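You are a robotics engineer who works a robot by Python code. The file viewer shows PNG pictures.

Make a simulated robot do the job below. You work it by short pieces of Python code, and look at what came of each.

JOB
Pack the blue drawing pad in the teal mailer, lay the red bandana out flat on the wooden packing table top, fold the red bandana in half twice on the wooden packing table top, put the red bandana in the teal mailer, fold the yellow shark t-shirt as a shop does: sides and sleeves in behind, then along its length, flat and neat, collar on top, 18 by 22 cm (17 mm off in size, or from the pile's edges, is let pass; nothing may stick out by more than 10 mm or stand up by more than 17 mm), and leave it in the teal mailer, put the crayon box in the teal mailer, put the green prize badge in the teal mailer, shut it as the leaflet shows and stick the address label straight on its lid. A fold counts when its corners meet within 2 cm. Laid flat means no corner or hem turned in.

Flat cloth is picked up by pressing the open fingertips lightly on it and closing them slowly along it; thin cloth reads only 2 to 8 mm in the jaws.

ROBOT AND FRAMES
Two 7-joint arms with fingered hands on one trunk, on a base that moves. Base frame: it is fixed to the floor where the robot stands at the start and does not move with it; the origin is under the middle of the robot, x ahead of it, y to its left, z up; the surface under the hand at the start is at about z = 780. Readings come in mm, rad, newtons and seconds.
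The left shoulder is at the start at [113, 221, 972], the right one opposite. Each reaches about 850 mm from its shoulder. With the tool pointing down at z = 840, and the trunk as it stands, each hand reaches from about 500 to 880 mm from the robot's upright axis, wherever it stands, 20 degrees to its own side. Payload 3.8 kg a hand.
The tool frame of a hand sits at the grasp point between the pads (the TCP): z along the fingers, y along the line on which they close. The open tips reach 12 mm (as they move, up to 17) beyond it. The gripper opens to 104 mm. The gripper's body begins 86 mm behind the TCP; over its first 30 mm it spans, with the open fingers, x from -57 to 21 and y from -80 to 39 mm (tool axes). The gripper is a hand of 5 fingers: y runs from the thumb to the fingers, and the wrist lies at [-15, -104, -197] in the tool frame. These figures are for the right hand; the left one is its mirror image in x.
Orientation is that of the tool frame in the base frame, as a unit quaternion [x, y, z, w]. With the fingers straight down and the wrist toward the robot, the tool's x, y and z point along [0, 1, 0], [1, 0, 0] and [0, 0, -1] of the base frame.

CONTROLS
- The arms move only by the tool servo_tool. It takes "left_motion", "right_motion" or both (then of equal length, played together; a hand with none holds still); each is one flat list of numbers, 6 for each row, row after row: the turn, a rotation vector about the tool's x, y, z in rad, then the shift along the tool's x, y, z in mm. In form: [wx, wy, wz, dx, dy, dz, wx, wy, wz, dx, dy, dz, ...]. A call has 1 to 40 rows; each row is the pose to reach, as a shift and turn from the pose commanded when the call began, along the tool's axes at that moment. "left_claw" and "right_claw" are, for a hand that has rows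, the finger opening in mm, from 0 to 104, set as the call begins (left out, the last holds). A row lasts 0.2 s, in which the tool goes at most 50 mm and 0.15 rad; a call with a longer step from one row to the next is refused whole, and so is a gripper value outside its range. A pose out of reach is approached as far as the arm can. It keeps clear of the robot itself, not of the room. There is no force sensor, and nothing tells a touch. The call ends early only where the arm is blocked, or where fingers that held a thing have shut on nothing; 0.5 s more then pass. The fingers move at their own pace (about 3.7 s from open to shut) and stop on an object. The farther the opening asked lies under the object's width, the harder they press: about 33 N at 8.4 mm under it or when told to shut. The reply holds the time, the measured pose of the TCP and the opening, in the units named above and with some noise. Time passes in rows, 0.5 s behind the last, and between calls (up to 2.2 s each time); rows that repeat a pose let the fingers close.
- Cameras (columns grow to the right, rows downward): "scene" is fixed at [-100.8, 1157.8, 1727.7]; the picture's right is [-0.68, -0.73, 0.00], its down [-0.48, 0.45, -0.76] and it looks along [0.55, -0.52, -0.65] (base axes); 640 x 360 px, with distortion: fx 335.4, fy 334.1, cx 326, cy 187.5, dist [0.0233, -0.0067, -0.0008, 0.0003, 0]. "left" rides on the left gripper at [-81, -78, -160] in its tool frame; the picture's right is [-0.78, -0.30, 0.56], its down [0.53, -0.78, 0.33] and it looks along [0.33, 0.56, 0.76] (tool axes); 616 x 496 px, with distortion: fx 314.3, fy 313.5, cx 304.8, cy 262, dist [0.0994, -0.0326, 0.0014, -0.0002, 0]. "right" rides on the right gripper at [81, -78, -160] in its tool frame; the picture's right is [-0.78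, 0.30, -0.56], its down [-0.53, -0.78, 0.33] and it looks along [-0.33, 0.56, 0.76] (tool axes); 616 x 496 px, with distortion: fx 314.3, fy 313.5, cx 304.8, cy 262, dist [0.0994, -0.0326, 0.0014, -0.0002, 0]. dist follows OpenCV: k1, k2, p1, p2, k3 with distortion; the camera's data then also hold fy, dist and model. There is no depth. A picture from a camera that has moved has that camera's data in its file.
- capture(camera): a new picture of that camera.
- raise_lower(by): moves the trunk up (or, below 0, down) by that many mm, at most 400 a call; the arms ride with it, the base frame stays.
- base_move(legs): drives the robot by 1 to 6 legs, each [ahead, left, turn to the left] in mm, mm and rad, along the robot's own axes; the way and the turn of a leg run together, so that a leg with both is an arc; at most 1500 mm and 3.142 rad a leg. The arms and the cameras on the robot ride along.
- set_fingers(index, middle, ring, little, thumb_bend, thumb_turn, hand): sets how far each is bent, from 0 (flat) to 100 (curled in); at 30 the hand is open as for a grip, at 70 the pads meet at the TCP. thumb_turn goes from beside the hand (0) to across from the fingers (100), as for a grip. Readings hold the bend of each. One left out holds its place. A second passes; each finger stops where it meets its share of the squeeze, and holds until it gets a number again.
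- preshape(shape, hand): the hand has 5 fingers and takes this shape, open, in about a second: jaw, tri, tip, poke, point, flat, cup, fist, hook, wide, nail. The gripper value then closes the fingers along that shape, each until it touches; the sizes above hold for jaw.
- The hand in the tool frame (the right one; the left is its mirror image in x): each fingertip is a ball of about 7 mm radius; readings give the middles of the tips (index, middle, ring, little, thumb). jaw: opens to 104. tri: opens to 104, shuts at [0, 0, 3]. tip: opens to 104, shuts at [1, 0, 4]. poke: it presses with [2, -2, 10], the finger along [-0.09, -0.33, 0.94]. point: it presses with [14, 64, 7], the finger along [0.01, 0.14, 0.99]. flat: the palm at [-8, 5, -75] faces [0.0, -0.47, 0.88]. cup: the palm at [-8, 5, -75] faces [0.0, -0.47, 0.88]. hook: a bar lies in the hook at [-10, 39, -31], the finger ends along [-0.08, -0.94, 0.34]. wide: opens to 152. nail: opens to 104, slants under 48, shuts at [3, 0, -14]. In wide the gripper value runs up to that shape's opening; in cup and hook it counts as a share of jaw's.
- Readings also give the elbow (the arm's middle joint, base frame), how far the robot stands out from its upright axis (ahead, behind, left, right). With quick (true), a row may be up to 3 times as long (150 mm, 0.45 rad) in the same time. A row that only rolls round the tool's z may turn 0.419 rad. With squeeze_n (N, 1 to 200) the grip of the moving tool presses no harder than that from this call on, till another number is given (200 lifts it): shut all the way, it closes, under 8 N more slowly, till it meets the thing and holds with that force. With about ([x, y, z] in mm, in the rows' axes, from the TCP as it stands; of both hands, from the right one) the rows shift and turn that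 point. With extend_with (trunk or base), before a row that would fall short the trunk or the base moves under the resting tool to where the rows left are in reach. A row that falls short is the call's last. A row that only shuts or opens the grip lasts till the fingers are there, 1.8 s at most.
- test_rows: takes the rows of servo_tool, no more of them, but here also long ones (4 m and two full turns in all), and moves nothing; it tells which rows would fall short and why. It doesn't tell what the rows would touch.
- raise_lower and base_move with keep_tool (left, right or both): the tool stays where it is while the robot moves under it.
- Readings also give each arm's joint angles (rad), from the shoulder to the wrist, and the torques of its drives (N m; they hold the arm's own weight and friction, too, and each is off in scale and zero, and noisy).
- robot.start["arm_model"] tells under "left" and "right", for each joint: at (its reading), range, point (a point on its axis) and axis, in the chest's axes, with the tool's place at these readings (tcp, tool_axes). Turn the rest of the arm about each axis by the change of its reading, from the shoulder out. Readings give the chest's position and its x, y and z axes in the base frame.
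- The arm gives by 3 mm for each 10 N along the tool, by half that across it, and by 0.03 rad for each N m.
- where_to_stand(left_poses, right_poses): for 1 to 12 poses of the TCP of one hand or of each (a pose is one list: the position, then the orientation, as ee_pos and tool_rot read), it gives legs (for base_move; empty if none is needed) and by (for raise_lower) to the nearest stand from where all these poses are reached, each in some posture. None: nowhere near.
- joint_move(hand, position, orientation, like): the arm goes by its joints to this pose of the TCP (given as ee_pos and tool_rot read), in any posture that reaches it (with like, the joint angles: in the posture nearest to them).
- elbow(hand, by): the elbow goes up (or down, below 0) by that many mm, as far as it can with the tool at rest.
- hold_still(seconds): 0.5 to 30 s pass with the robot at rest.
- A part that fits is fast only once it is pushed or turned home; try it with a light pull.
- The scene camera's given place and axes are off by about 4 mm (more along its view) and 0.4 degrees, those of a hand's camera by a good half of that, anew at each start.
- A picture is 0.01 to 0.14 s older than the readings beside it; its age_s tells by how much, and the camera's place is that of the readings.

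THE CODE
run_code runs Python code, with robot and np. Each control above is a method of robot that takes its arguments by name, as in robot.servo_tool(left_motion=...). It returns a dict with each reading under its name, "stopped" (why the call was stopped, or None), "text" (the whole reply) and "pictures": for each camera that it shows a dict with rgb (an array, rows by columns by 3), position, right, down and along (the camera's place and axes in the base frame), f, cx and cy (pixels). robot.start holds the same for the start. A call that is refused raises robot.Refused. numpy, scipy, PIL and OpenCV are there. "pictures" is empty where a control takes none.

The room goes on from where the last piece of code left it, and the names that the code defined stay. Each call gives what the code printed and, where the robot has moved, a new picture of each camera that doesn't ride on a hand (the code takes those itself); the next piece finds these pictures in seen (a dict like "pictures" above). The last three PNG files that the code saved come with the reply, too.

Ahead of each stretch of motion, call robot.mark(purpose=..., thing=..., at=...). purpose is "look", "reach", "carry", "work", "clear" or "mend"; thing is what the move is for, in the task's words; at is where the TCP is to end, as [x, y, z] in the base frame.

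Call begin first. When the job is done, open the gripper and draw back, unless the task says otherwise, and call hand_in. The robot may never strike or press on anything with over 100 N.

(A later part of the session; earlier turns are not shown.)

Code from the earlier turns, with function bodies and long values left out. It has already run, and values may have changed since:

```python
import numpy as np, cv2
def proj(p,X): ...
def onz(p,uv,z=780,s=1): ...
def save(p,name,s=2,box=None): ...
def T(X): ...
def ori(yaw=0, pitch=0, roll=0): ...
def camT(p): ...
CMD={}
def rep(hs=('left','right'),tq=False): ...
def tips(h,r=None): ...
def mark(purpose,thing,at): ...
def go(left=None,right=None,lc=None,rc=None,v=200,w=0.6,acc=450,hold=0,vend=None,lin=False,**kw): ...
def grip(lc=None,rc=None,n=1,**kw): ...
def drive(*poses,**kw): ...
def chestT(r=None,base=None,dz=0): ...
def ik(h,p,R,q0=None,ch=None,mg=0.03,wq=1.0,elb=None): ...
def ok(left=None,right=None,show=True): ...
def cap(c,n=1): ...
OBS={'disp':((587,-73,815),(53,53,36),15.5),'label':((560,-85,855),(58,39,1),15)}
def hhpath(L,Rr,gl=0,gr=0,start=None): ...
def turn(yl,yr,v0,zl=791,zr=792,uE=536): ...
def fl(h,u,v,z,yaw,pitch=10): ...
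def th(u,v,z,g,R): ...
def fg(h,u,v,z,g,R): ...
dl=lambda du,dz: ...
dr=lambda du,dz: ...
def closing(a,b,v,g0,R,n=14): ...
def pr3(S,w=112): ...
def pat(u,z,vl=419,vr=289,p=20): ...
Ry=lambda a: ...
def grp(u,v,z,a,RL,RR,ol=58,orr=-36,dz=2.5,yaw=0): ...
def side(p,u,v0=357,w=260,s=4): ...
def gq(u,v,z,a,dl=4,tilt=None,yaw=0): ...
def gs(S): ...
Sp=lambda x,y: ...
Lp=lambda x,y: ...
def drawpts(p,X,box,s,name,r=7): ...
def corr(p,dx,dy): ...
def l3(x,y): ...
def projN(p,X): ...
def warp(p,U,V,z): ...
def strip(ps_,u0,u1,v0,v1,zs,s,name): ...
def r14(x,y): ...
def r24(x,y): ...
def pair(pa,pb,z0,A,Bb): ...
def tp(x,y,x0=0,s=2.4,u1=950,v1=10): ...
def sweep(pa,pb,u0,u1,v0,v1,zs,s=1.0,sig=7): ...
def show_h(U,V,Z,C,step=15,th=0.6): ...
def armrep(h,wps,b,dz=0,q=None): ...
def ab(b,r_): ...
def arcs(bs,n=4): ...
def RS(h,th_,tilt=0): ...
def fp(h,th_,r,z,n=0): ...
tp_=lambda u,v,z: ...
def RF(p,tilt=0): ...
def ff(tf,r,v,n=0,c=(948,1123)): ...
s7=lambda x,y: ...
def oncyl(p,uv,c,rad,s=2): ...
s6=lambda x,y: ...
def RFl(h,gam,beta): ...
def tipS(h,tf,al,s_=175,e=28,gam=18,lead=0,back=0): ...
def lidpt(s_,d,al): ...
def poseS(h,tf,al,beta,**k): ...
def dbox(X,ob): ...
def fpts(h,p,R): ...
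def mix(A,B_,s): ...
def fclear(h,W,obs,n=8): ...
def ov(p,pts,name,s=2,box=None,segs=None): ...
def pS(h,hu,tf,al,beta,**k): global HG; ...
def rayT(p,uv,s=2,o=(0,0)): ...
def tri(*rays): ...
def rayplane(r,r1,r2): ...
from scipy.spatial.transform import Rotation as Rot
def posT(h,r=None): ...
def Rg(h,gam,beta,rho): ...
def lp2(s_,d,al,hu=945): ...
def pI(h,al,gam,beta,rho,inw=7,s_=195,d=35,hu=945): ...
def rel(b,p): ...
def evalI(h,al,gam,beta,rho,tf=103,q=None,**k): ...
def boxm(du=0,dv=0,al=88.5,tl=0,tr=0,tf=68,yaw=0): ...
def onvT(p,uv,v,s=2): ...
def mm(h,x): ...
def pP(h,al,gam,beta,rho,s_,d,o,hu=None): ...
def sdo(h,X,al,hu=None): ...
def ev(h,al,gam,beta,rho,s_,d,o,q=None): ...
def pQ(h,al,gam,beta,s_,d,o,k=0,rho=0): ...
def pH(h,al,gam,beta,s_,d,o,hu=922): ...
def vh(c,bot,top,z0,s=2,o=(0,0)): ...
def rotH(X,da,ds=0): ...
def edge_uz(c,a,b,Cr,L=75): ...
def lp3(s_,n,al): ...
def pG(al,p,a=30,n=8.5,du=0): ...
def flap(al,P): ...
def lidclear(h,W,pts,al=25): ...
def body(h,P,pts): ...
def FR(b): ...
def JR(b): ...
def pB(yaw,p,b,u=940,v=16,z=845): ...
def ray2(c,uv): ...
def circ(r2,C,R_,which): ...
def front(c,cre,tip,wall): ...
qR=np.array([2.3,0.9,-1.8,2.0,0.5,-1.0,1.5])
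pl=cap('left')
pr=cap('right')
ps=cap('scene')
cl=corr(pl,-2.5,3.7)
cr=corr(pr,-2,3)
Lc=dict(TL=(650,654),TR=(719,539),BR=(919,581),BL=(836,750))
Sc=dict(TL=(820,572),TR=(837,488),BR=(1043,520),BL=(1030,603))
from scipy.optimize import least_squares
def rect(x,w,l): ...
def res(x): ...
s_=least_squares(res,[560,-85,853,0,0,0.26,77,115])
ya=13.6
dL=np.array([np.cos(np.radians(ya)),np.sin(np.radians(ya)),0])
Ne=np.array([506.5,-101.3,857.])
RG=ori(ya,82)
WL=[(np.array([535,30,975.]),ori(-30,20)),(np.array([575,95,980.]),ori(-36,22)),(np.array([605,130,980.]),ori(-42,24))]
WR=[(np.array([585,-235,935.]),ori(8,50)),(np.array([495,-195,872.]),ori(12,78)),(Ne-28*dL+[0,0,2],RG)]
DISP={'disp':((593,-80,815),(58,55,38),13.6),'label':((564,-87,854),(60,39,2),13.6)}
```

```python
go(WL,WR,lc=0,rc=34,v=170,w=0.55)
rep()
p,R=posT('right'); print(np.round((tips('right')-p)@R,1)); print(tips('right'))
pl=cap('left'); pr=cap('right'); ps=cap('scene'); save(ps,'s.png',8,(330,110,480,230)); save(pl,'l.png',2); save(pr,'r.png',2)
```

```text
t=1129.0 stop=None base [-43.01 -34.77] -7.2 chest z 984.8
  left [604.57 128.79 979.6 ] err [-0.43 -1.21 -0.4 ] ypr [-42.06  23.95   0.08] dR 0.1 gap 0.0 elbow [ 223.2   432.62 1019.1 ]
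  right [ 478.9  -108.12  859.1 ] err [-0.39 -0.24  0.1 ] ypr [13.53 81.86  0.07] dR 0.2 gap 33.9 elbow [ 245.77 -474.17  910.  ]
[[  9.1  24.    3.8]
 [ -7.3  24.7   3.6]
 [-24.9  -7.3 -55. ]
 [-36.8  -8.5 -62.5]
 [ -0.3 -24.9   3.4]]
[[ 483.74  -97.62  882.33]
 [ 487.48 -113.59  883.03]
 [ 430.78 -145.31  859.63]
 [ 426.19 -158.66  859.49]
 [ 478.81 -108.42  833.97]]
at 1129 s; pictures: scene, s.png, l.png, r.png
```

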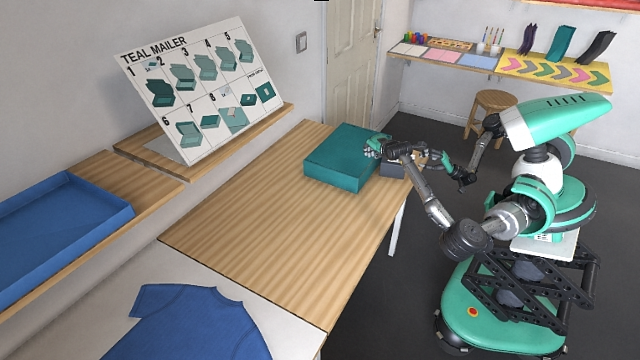

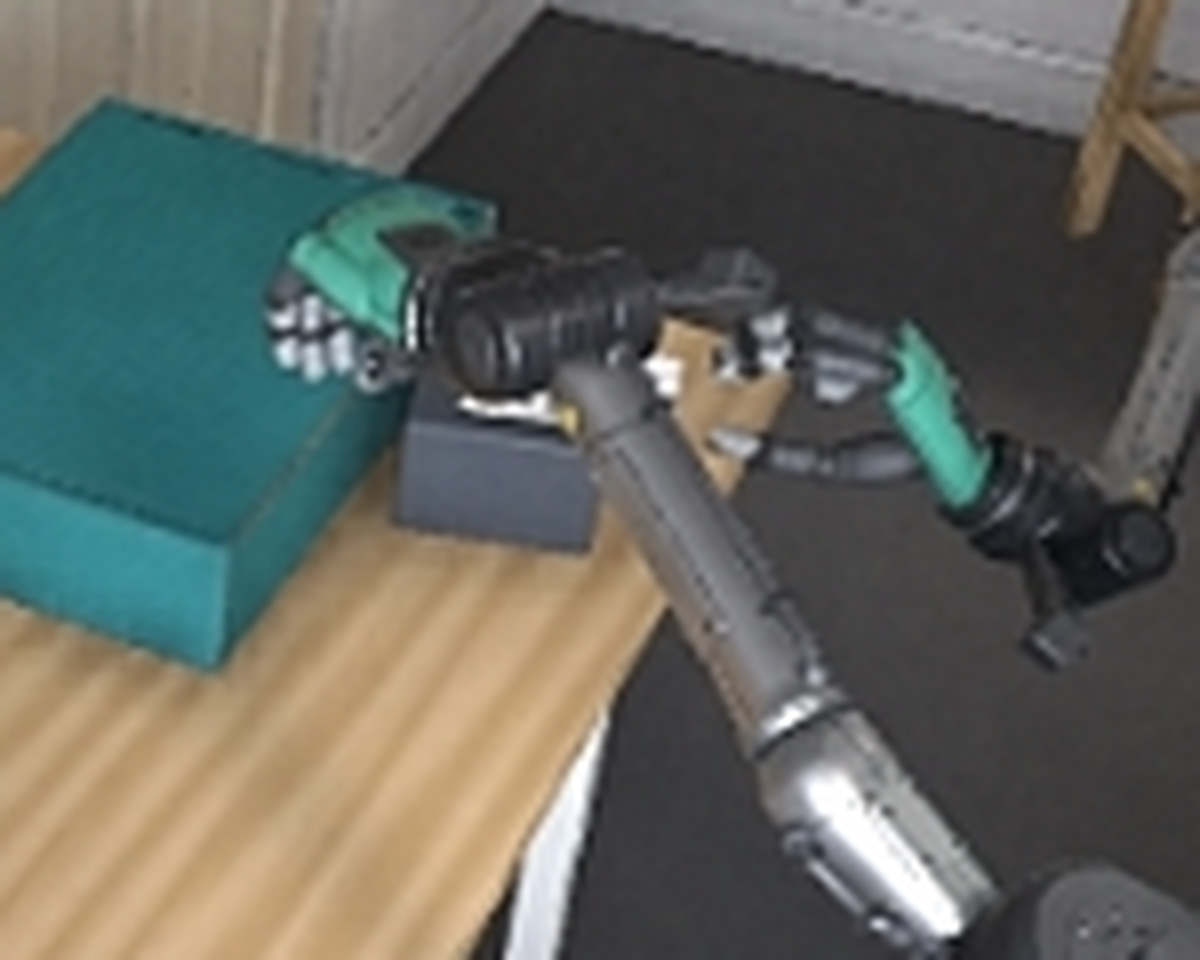

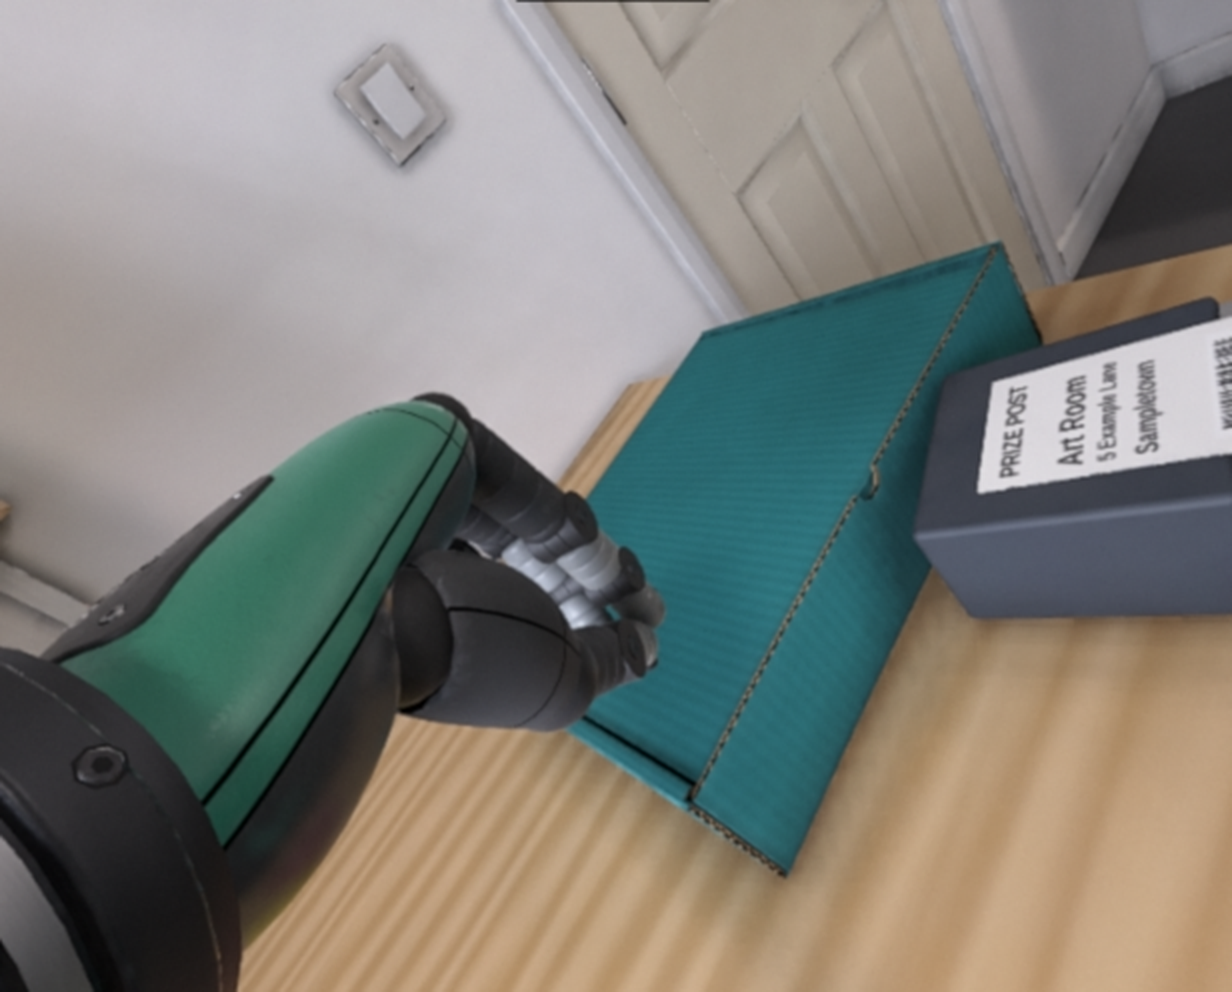

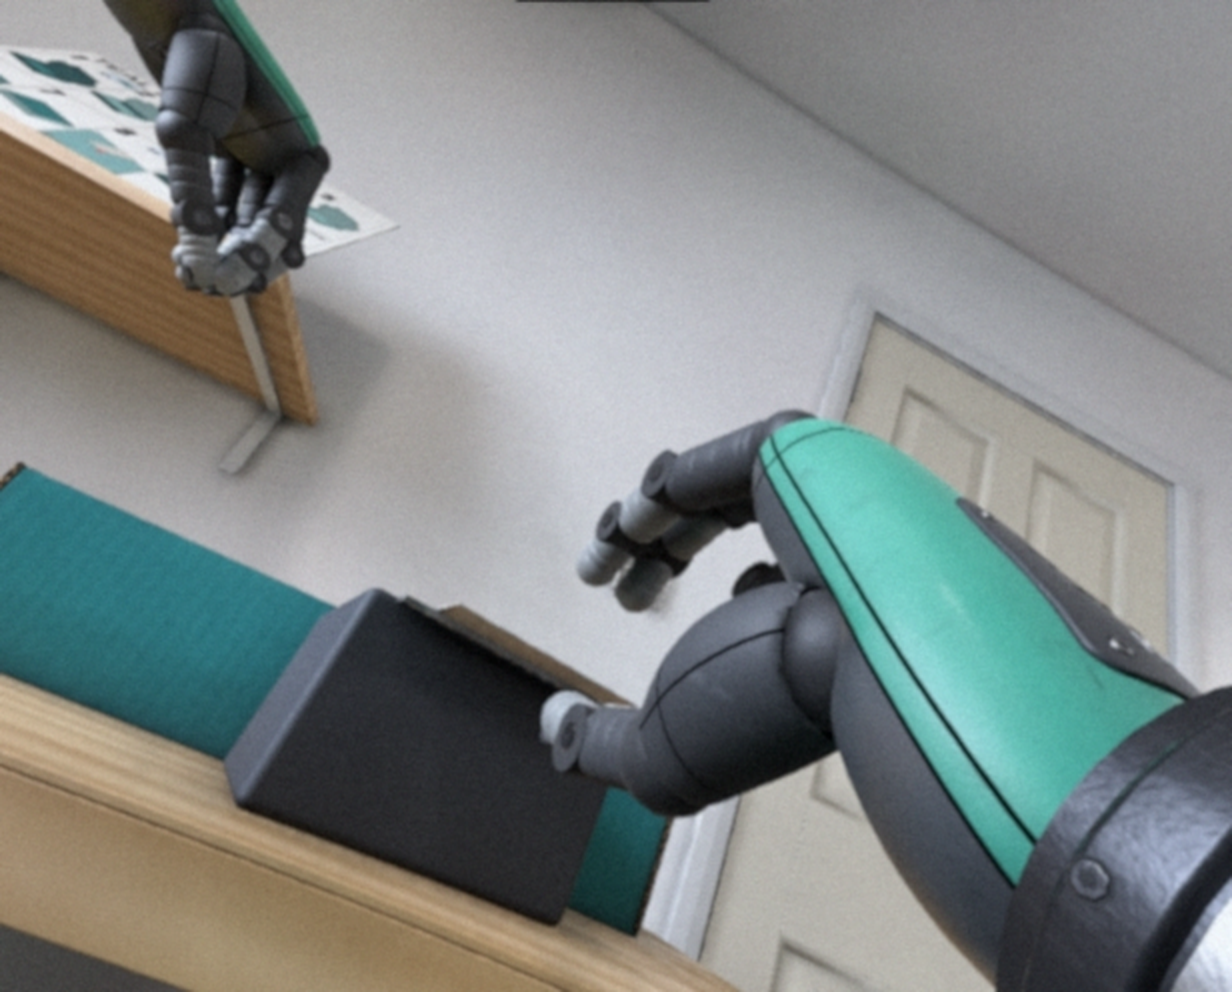

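```python
cr=corr(pr,-2,3); print(camT(cr)['position'])
def onplane(c,uv,P0,n,s=2,o=(0,0)):
    O,d=rayT(c,uv,s,o); return O+d*((P0-O)@n)/(d@n)
for uv in ((459,603),(550,655),(637,705)): print(np.round(onplane(cr,uv,Ne,dL),1))
print('disp bottom',T(onz(cr,(243,806),782,2)),T(onz(cr,(557,924),782,2)))
Pd=Ne+34*dL
print('disp face',[np.round(onplane(cr,uv,Pd,dL),1) for uv in ((243,806),(557,924),(378,590))])
save(pr,'r.png',8,(180,260,340,390))
```

```text
[298.76 -68.08 803.77]
[497.9 -65.6 855. ]
[ 506.2 -100.1  855.1]
[ 515.2 -137.2  855.3]
disp bottom [531.54 -38.97 782.  ] [ 577.58 -156.77  782.  ]
disp face [array([526.6, -39.6, 782.5]), array([ 553. , -149. ,  783.9]), array([526.4, -38.9, 854.1])]
at 1129 s; pictures: r.png
```

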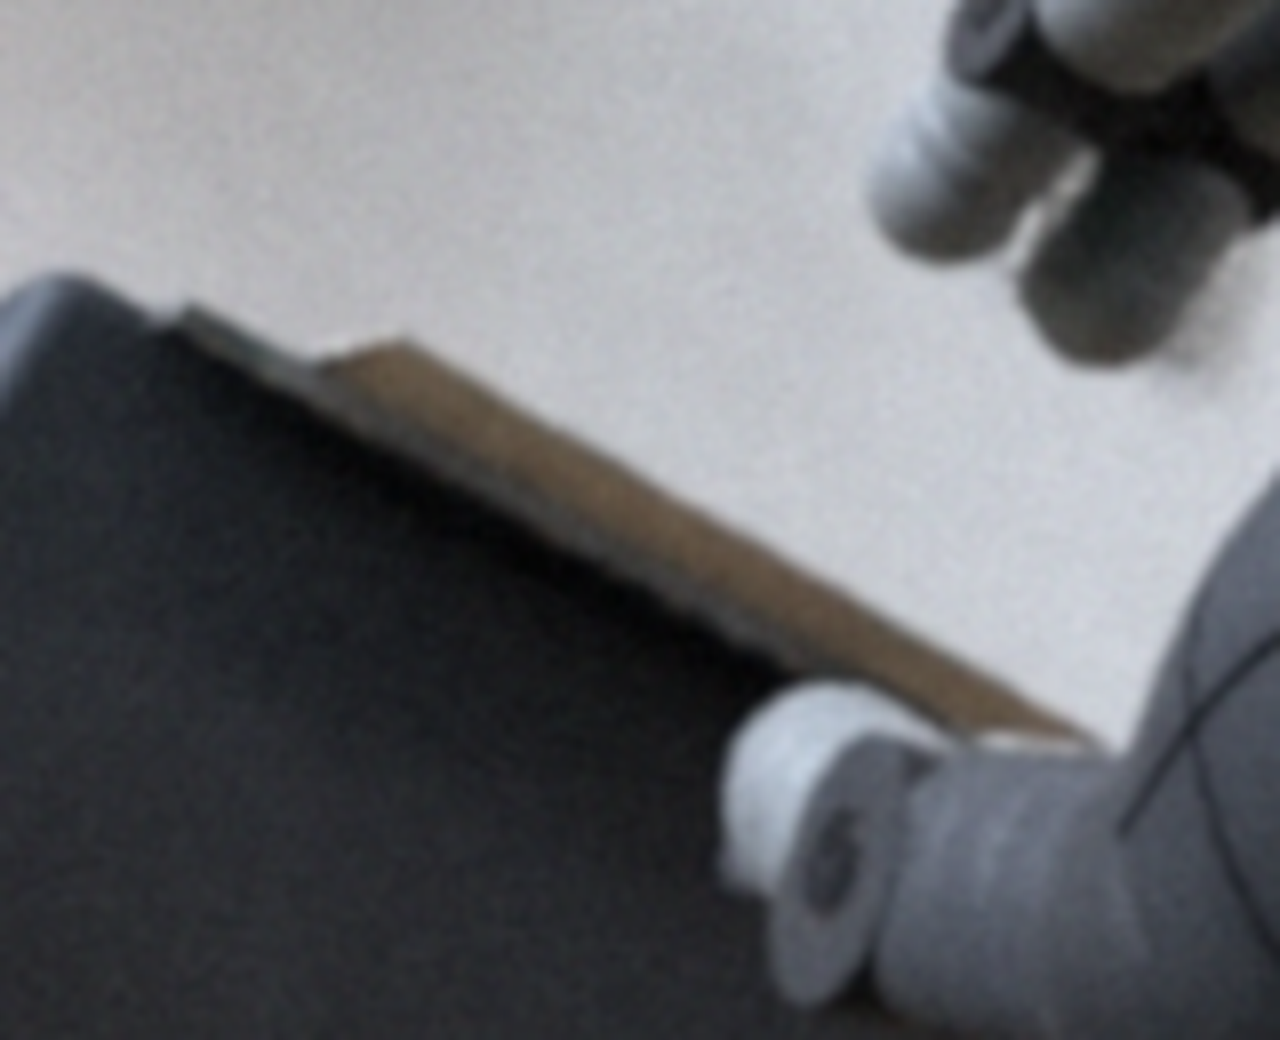

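```python
O,d=rayT(cr,(320,372),8,(180,260)); X=O+d*(855-O[2])/d[2]; print('bar',X,(X-Ne)@dL)
print([np.round((np.array(proj(camT(cr),np.array([x]))).ravel()+.5)*2) for x in tips('right')[[0,1,4]]])
Ne=np.array([506.8,-102.3,855.1])
G=Ne+9*dL+[0,0,0.8]
mark('reach','address label',G)
go(None,[(G-12*dL+[0,0,0.5],RG),(G,RG)],v=50)
pr=cap('right'); save(pr,'r0.png',4,(180,220,420,420))
grip(rc=0,squeeze_n=8)
rep(('right',),tq=True)
p,R=posT('right'); print(np.round((tips('right')-p)@R,1))
pl=cap('left'); pr=cap('right'); save(pl,'l.png',2); save(pr,'r.png',4,(180,220,420,420))
```

```text
bar [520.76 -61.08 855.  ] 23.314700892665932
[array([595., 564.]), array([635., 588.]), array([569., 722.])]
t=1133.1 stop=None base [-43.01 -34.77] -7.2 chest z 984.8
  right [515.42 -99.93 856.7 ] err [-0.13  0.25  0.8 ] ypr [13.35 81.79  0.02] dR 0.3 gap 0.0 elbow [ 257.94 -461.36  911.1 ]
     q [1.75, 0.69, -2.01, 2.17, -1.06, -1.48, 2.05] tq [10.15, 0.91, 6.51, 3.16, -0.83, -0.29, 0.19] bend [70.0, 70.0, 100.0, 100.0, 70.0, 100.0]
[[  9.8   5.1   2.7]
 [ -7.6   4.9   4.3]
 [-25.7  -7.  -62.6]
 [-36.1  -7.8 -68.9]
 [  0.2  -6.3   3.2]]
at 1133 s; pictures: scene, r0.png, l.png, r.png
```

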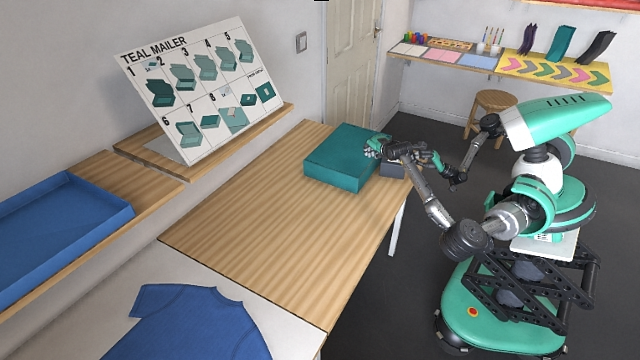

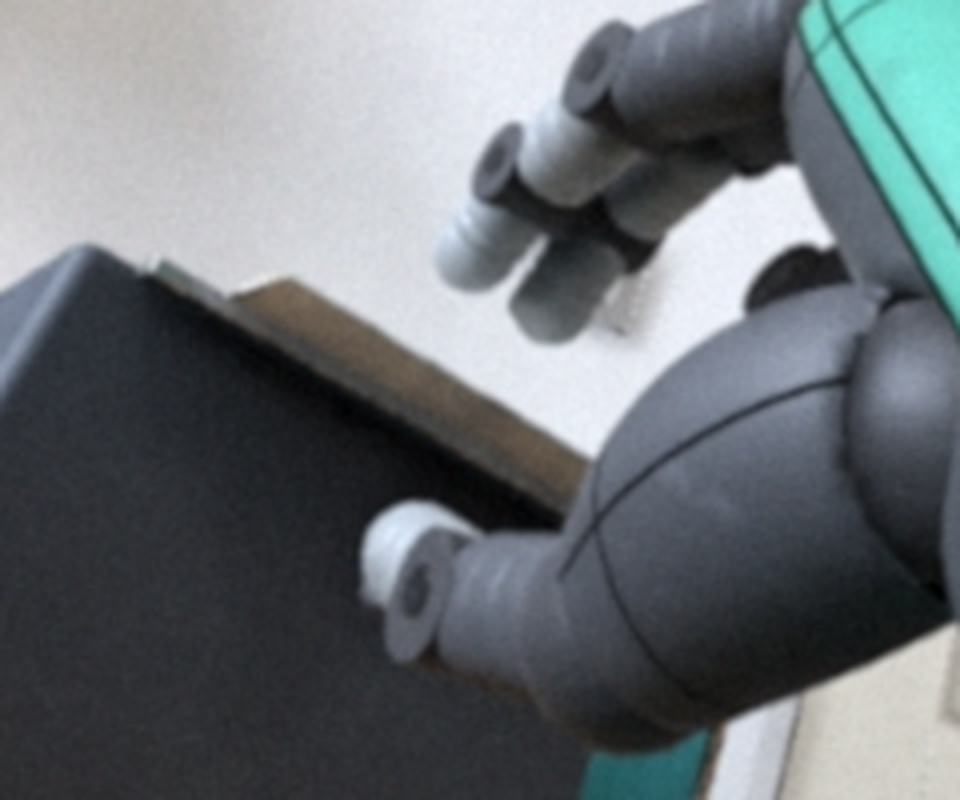

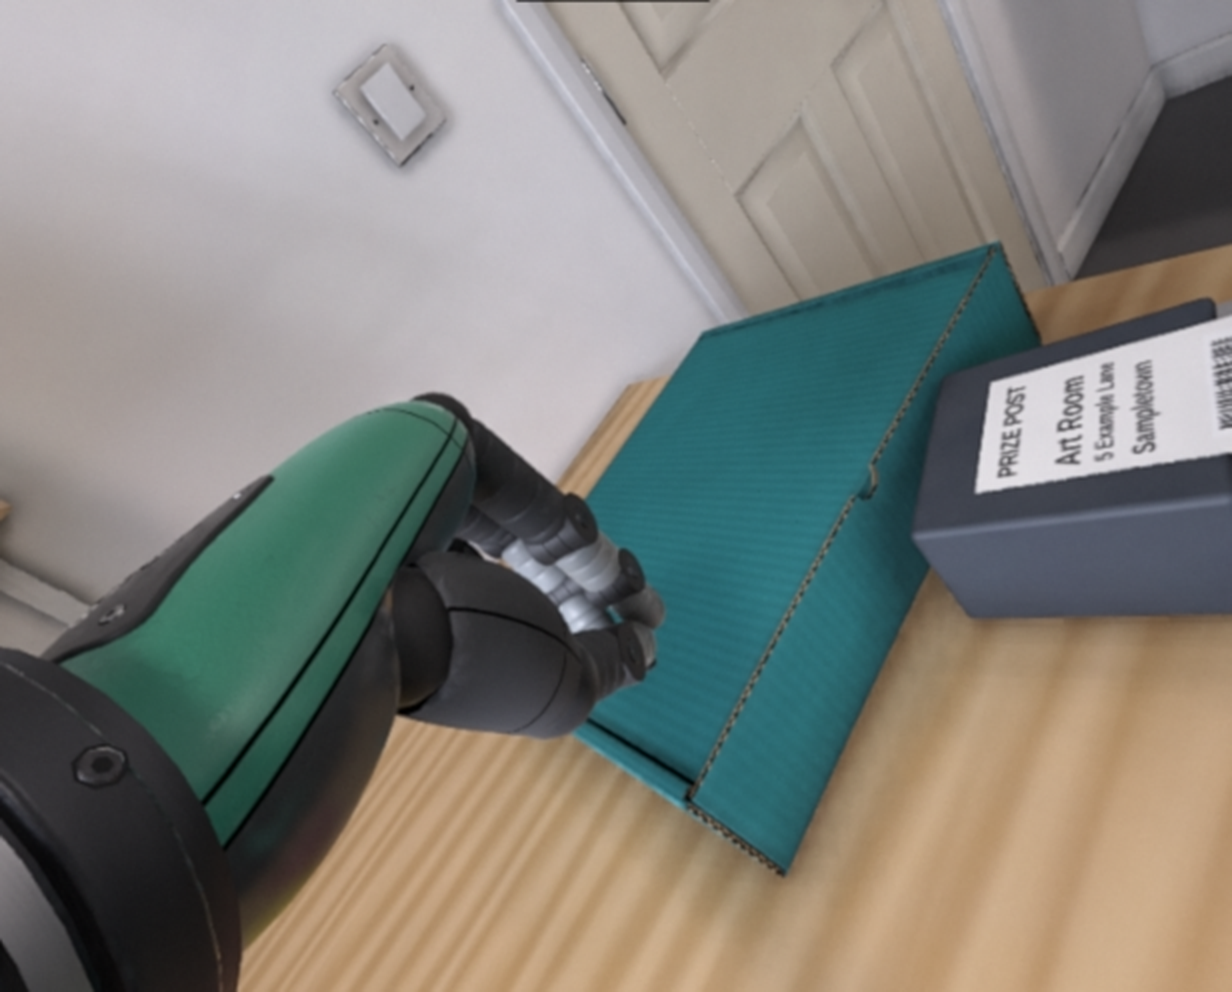

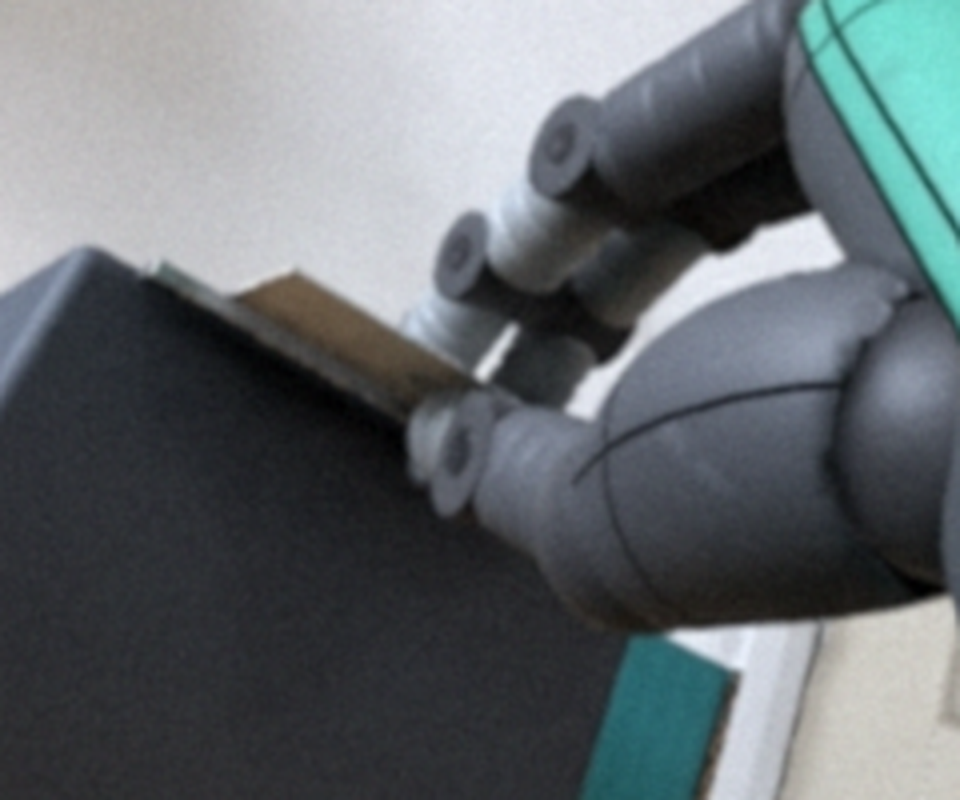

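```python
mark('carry','address label',[750,-33,905])
go(None,[(G-2*dL+[0,0,10],RG),(G-4*dL+[0,0,25],RG)],v=30)
rep(('right',),tq=True)
pl=cap('left'); pr=cap('right'); ps=cap('scene'); save(ps,'s.png',8,(330,110,480,230)); save(pl,'l.png',2); save(pr,'r.png',4,(180,220,420,420))
```

```text
t=1134.7 stop=None base [-43.01 -34.77] -7.2 chest z 984.8
  right [ 510.28 -101.55  881.2 ] err [-1.38 -0.43  0.3 ] ypr [13.46 81.82  0.14] dR 0.3 gap 0.0 elbow [ 253.04 -469.14  919.8 ]
     q [1.78, 0.73, -1.97, 2.23, -1.01, -1.45, 2.01] tq [11.21, 0.07, 7.35, 2.73, -0.85, -0.23, 0.13] bend [70.0, 71.0, 100.0, 100.0, 70.0, 100.0]
at 1135 s; pictures: scene, s.png, l.png, r.png
```

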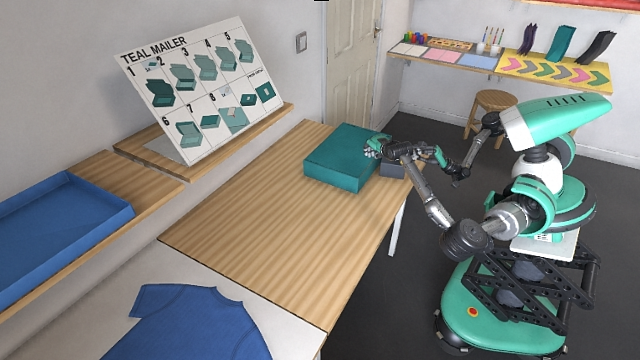

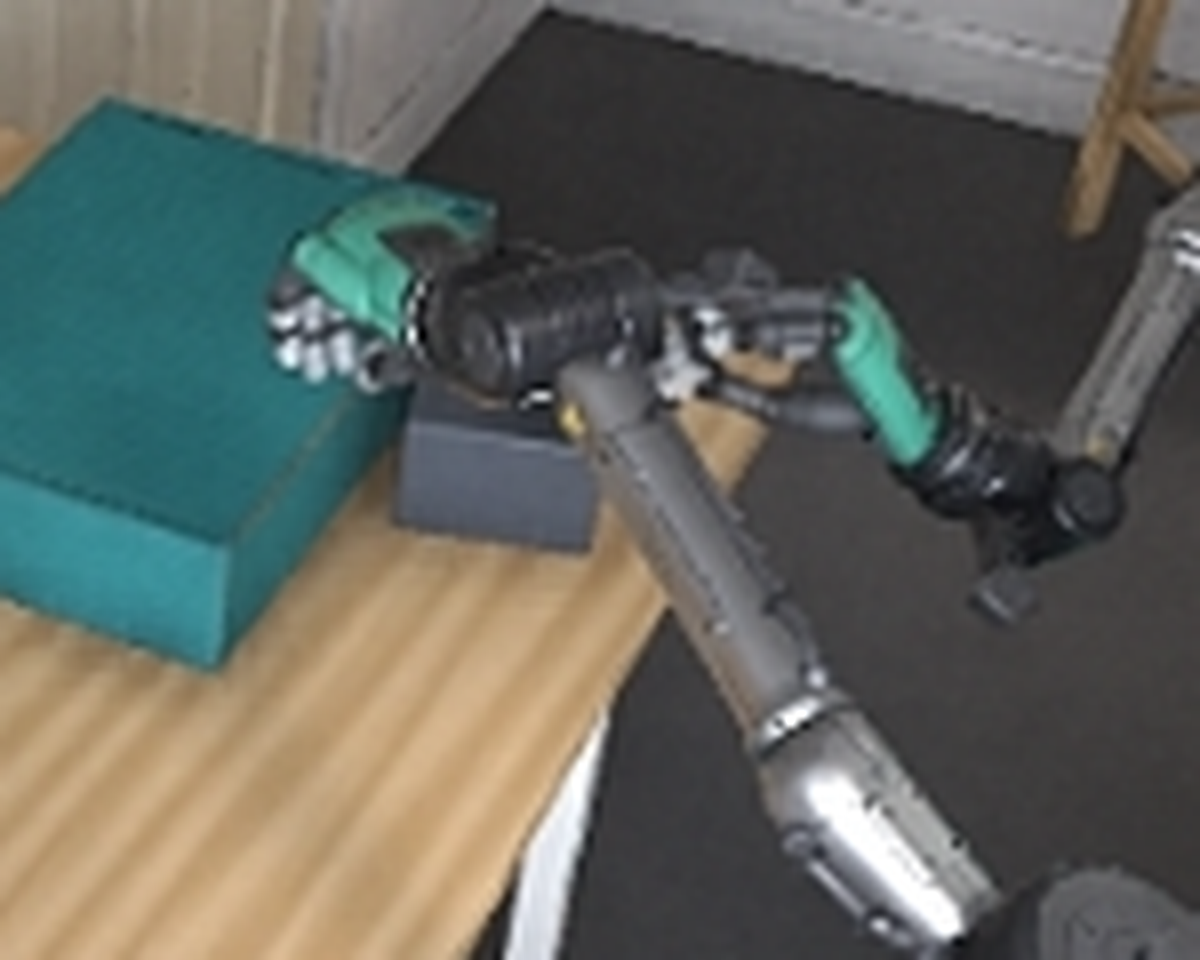

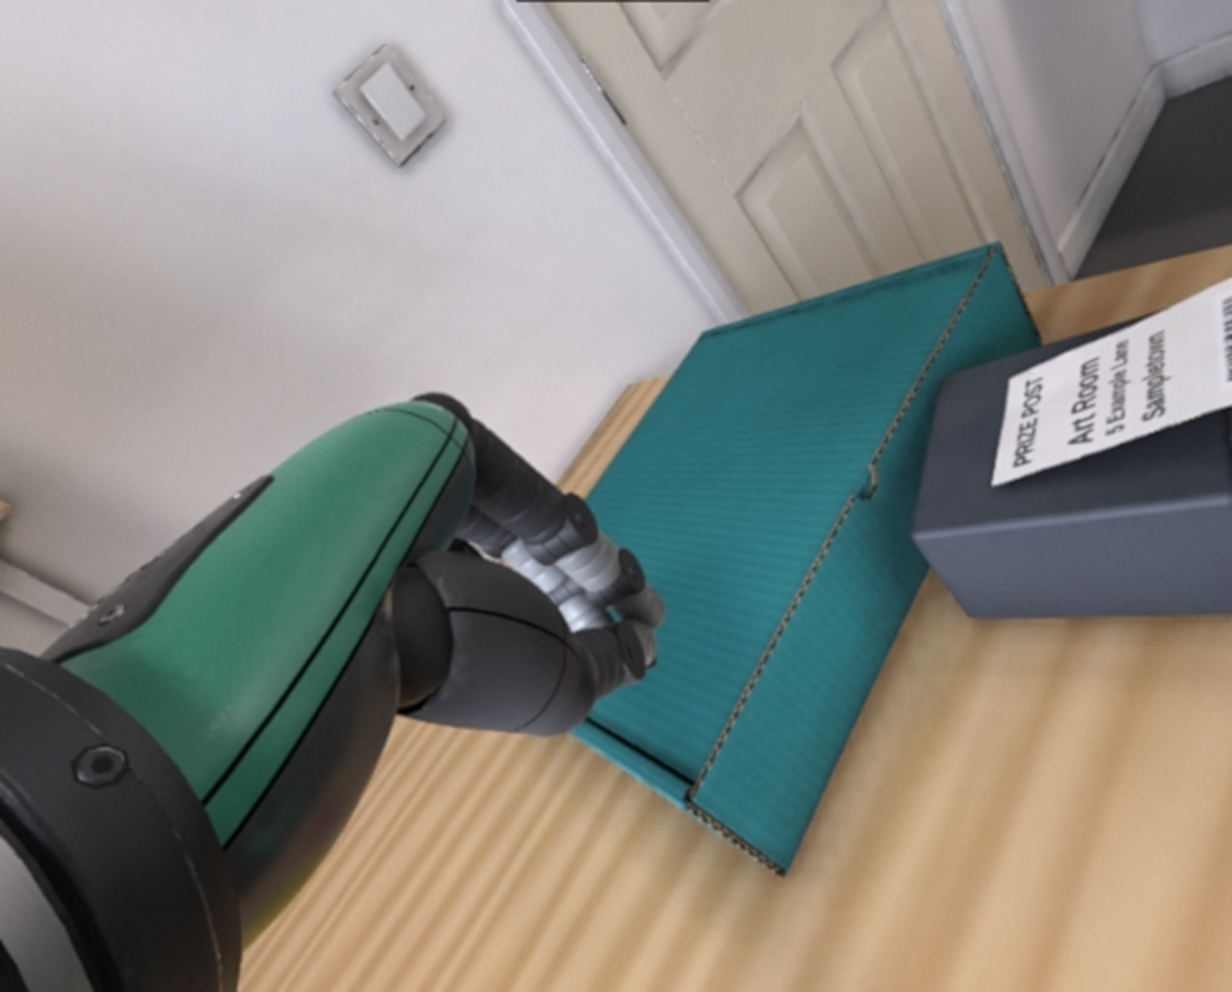

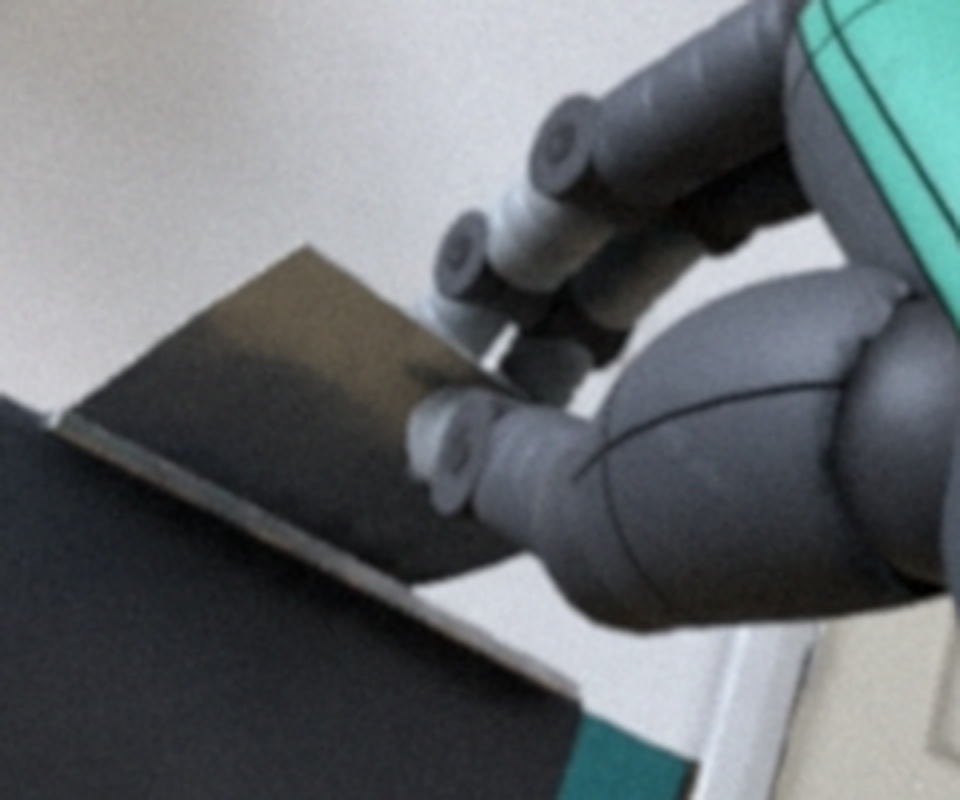

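```python
for b in ((120,-20,0),(130,-10,0),(110,-30,-3)):
    out=[]
    for h,P in (('right',([762,-35,917],ori(0,62))),('right',([750,-35,890],ori(0,52))),('right',([715,-35,892],ori(0,50))),('right',([690,-120,930],ori(5,50))),('left',([845,-30,870],ori(-68,16))),('left',([750,-30,866],ori(-60,16))),('left',([830,20,930],ori(-65,18)))):
        q,e,E=ik(h,np.array(P[0],float),P[1],qR,chestT(base=b),mg=0.04); out.append((round(e),round(float(q[3]),2)))
    print(b,out)
W=[(G+2*dL+[0,0,55],RG),(G+25*dL+[0,0,85],ori(ya,80))]
ok(None,W)
go(None,W,v=70)
rep(('right',),tq=True)
pl=cap('left'); pr=cap('right'); save(pl,'l.png',2); save(pr,'r.png',2)
```

```text
(120, -20, 0) [(0, 2.1), (0, 2.14), (0, 2.25), (9, 2.47), (0, 0.98), (0, 1.66), (0, 1.15)]
(130, -10, 0) [(0, 2.16), (0, 2.19), (0, 2.3), (21, 2.47), (0, 1.05), (0, 1.7), (0, 1.21)]
(110, -30, -3) [(0, 2.0), (0, 2.03), (0, 2.14), (0, 2.41), (0, 1.01), (0, 1.68), (0, 1.16)]
t=1136.3 stop=None base [-43.01 -34.77] -7.2 chest z 985.9
  right [539.1  -94.48 941.4 ] err [-0.75 -0.17  0.5 ] ypr [13.4  80.31 -0.16] dR 0.4 gap 0.0 elbow [ 258.97 -467.99  954.1 ]
     q [1.91, 0.73, -1.87, 2.24, -0.79, -1.35, 1.96] tq [11.65, 0.07, 7.46, 2.16, -0.86, -0.27, 0.05] bend [70.0, 71.0, 100.0, 100.0, 70.0, 100.0]
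at 1136 s; pictures: scene, l.png, r.png
```

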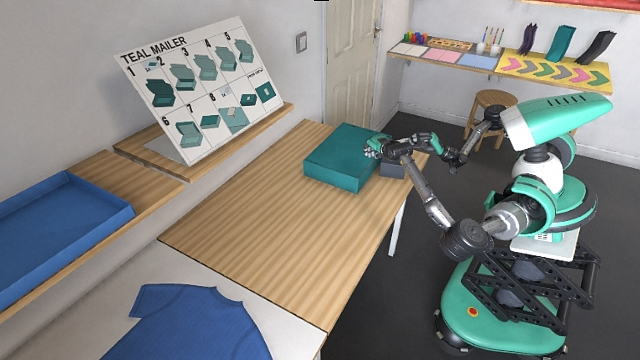

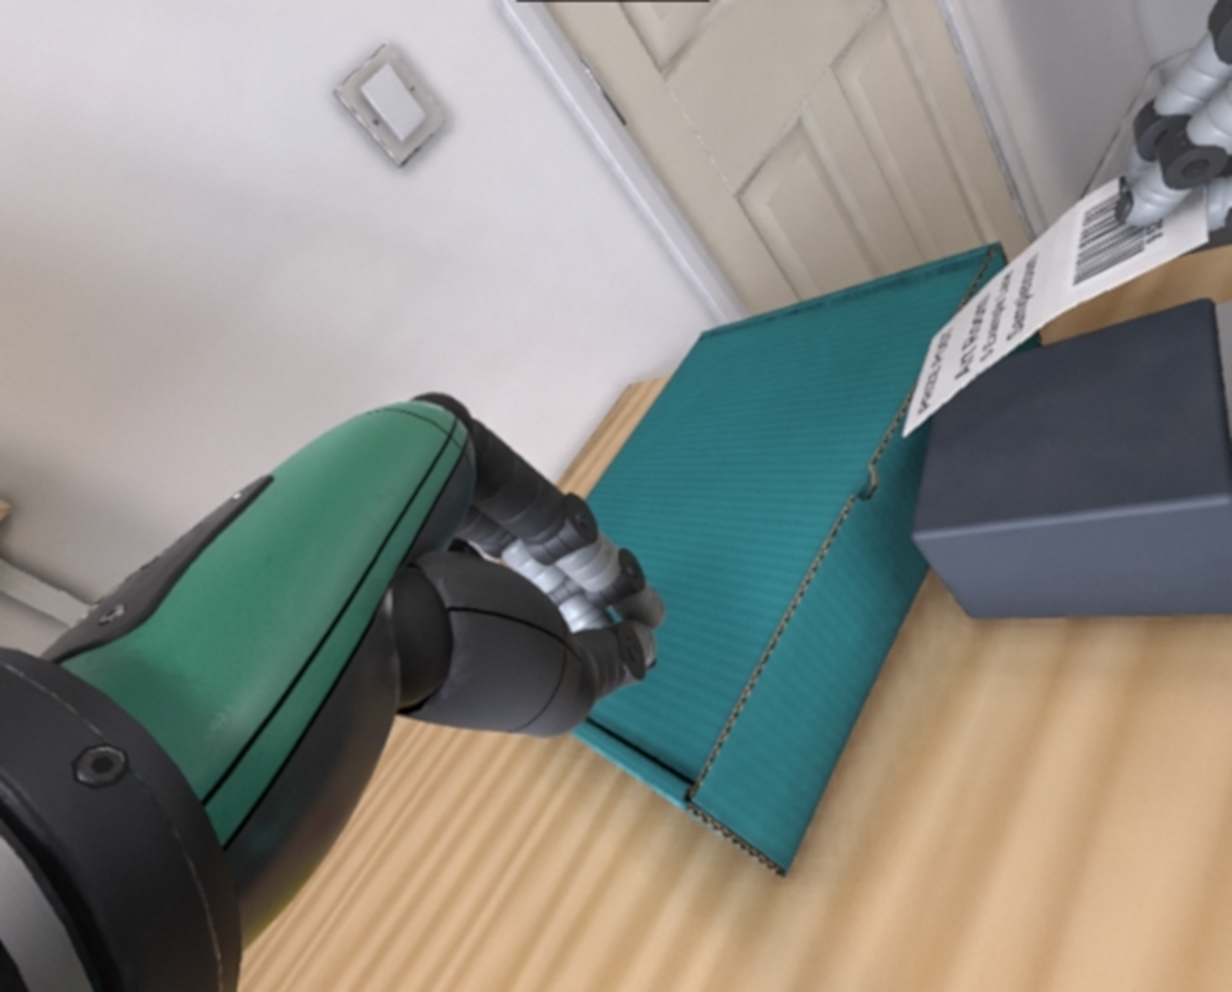

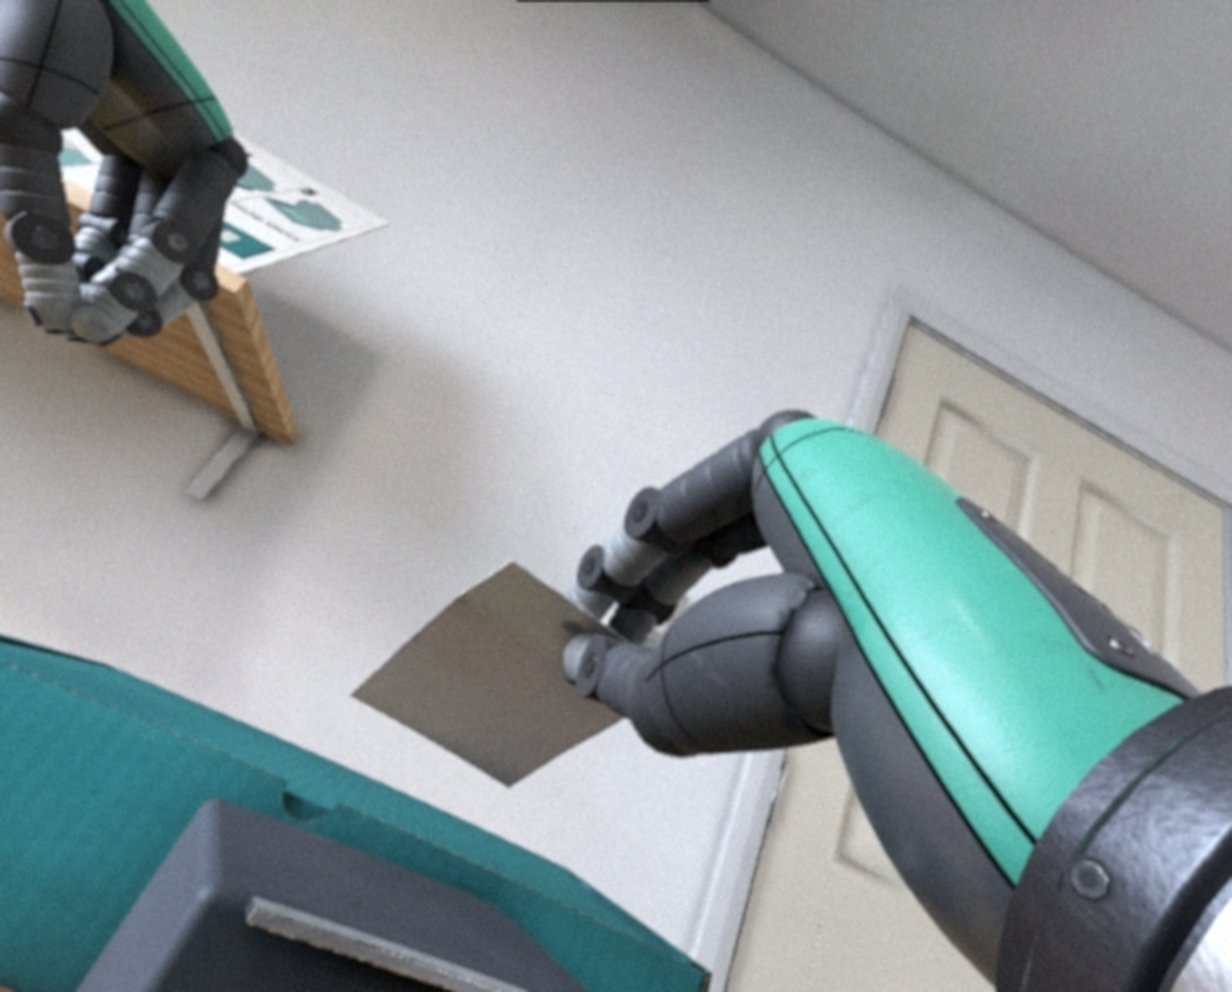

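```python
cl=corr(pl,-2.5,3.7); cr=corr(pr,-2,3); p,R=posT('right')
LB={}
for k,a,b in (('TL',(904,436),(352,695)),('TR',(932,338),(509,786)),('HL',(1080,304),(453,602)),('BL',(1208,243),(513,562))):
    X,e=tri(rayT(cl,a),rayT(cr,b)); LB[k]=(X-p)@R; print(k,np.round(X,1),e,'tool',np.round(LB[k],1))
for a,b in (('TL','TR'),('TL','HL'),('HL','BL')):
    d=LB[a]-LB[b]; print(a,b,round(np.linalg.norm(d),1),np.round(d/np.linalg.norm(d),3))
save(pl,'l.png',6,(440,70,616,230)); save(pr,'r.png',6,(165,265,345,405))
```

```text
TL [618.8 -32.6 901.5] [2.0, 2.0] tool [ 41.8 -23.7  97.2]
TR [ 637.7 -104.4  897.1] [1.2, 1.2] tool [-32.3 -28.   99.7]
HL [551.2 -51.3 935.4] [1.1, 1.1] tool [39.2 -2.1 22.4]
BL [520.2 -59.5 943.7] [0.7, 0.7] tool [ 38.4   0.7 -10.5]
TL TR 74.3 [ 1.    0.06 -0.03]
TL HL 77.9 [ 0.03 -0.28  0.96]
HL BL 33.1 [ 0.03 -0.08  1.  ]
at 1136 s; pictures: l.png, r.png
```

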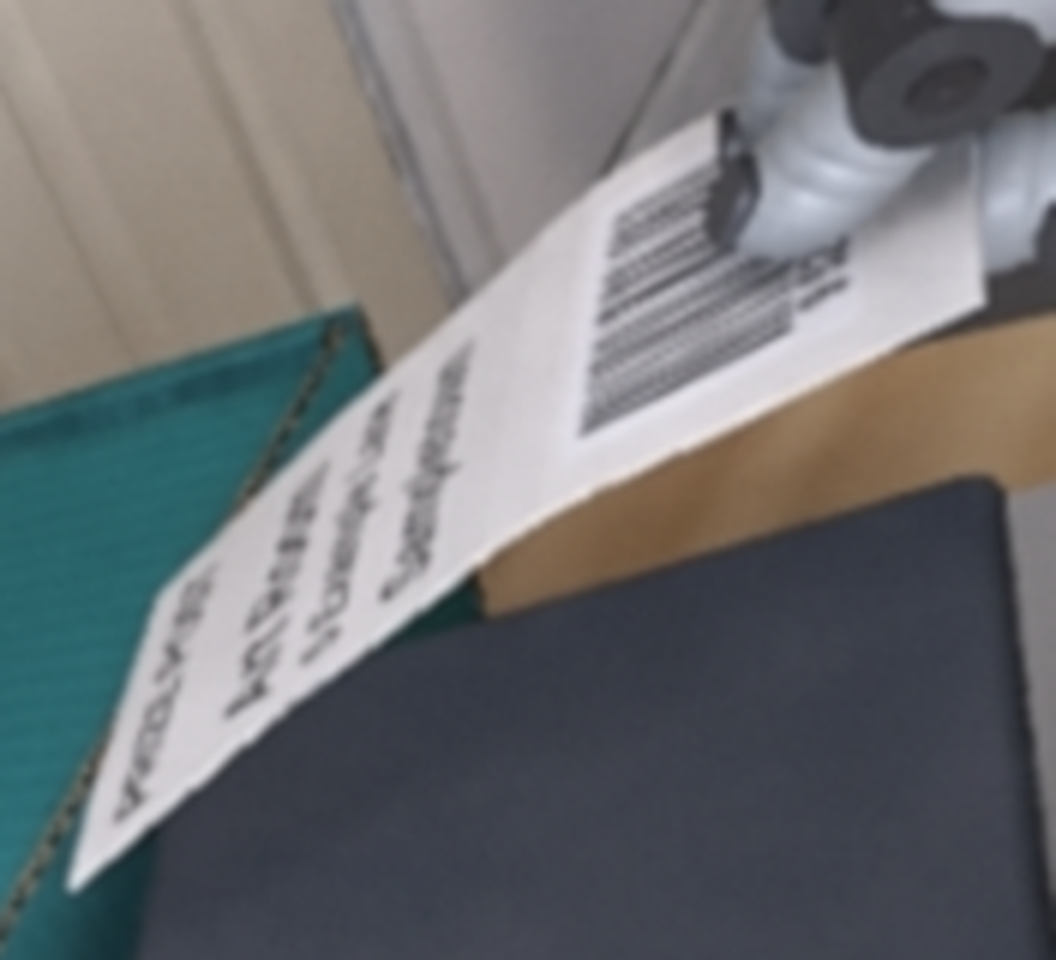

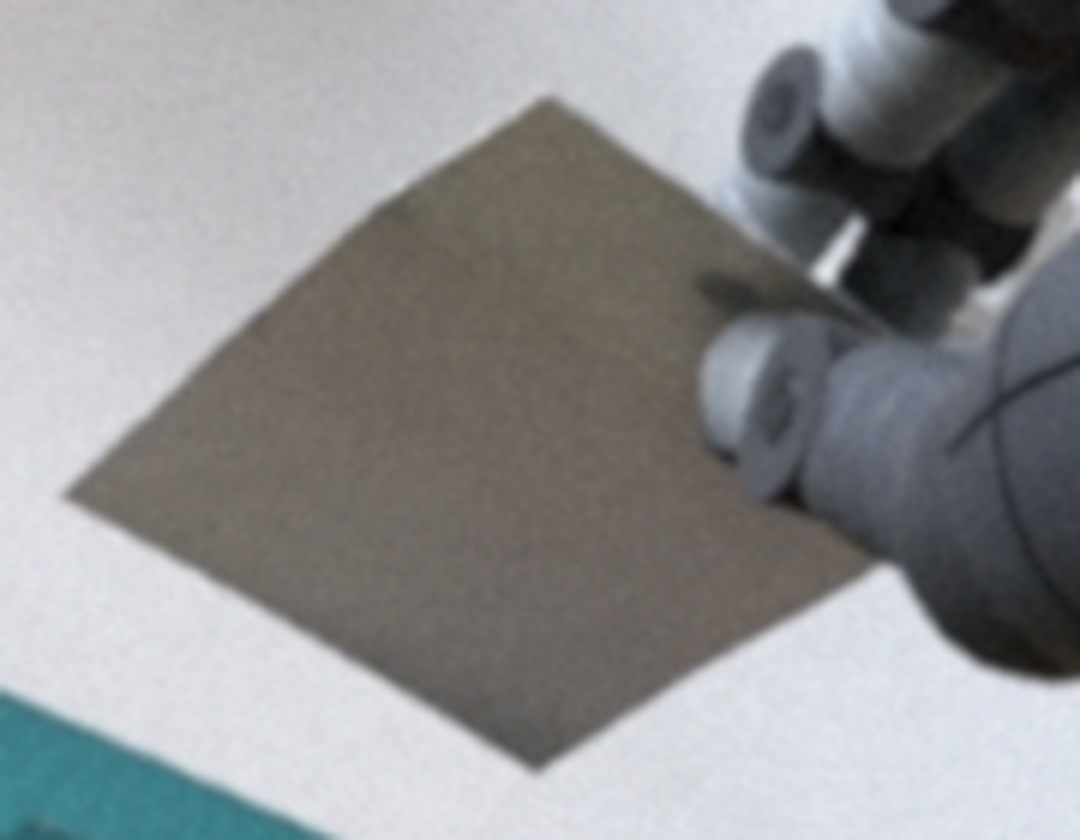

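```python
mark('carry','address label',[758,-39,892])
drive((110,-30,-3))
rep()
pl=cap('left'); pr=cap('right'); ps=cap('scene'); save(ps,'s.png',8,(285,90,435,210)); save(pl,'l.png',2); save(pr,'r.png',2)
```

```text
t=1142.0 stop=None base [112.43 -29.9 ] -3.1 chest z 986.1
  left [742.03 179.6  980.8 ] err [0. 0. 0.] ypr [-38.    23.95   0.06] dR 0.0 gap 0.0 elbow [ 341.75  455.77 1020.  ]
  right [691.41 -47.77 943.6 ] err [0. 0. 0.] ypr [17.65 80.17 -0.06] dR 0.0 gap 0.0 elbow [ 440.73 -440.87  955.  ]
at 1142 s; pictures: scene, s.png, l.png, r.png
```

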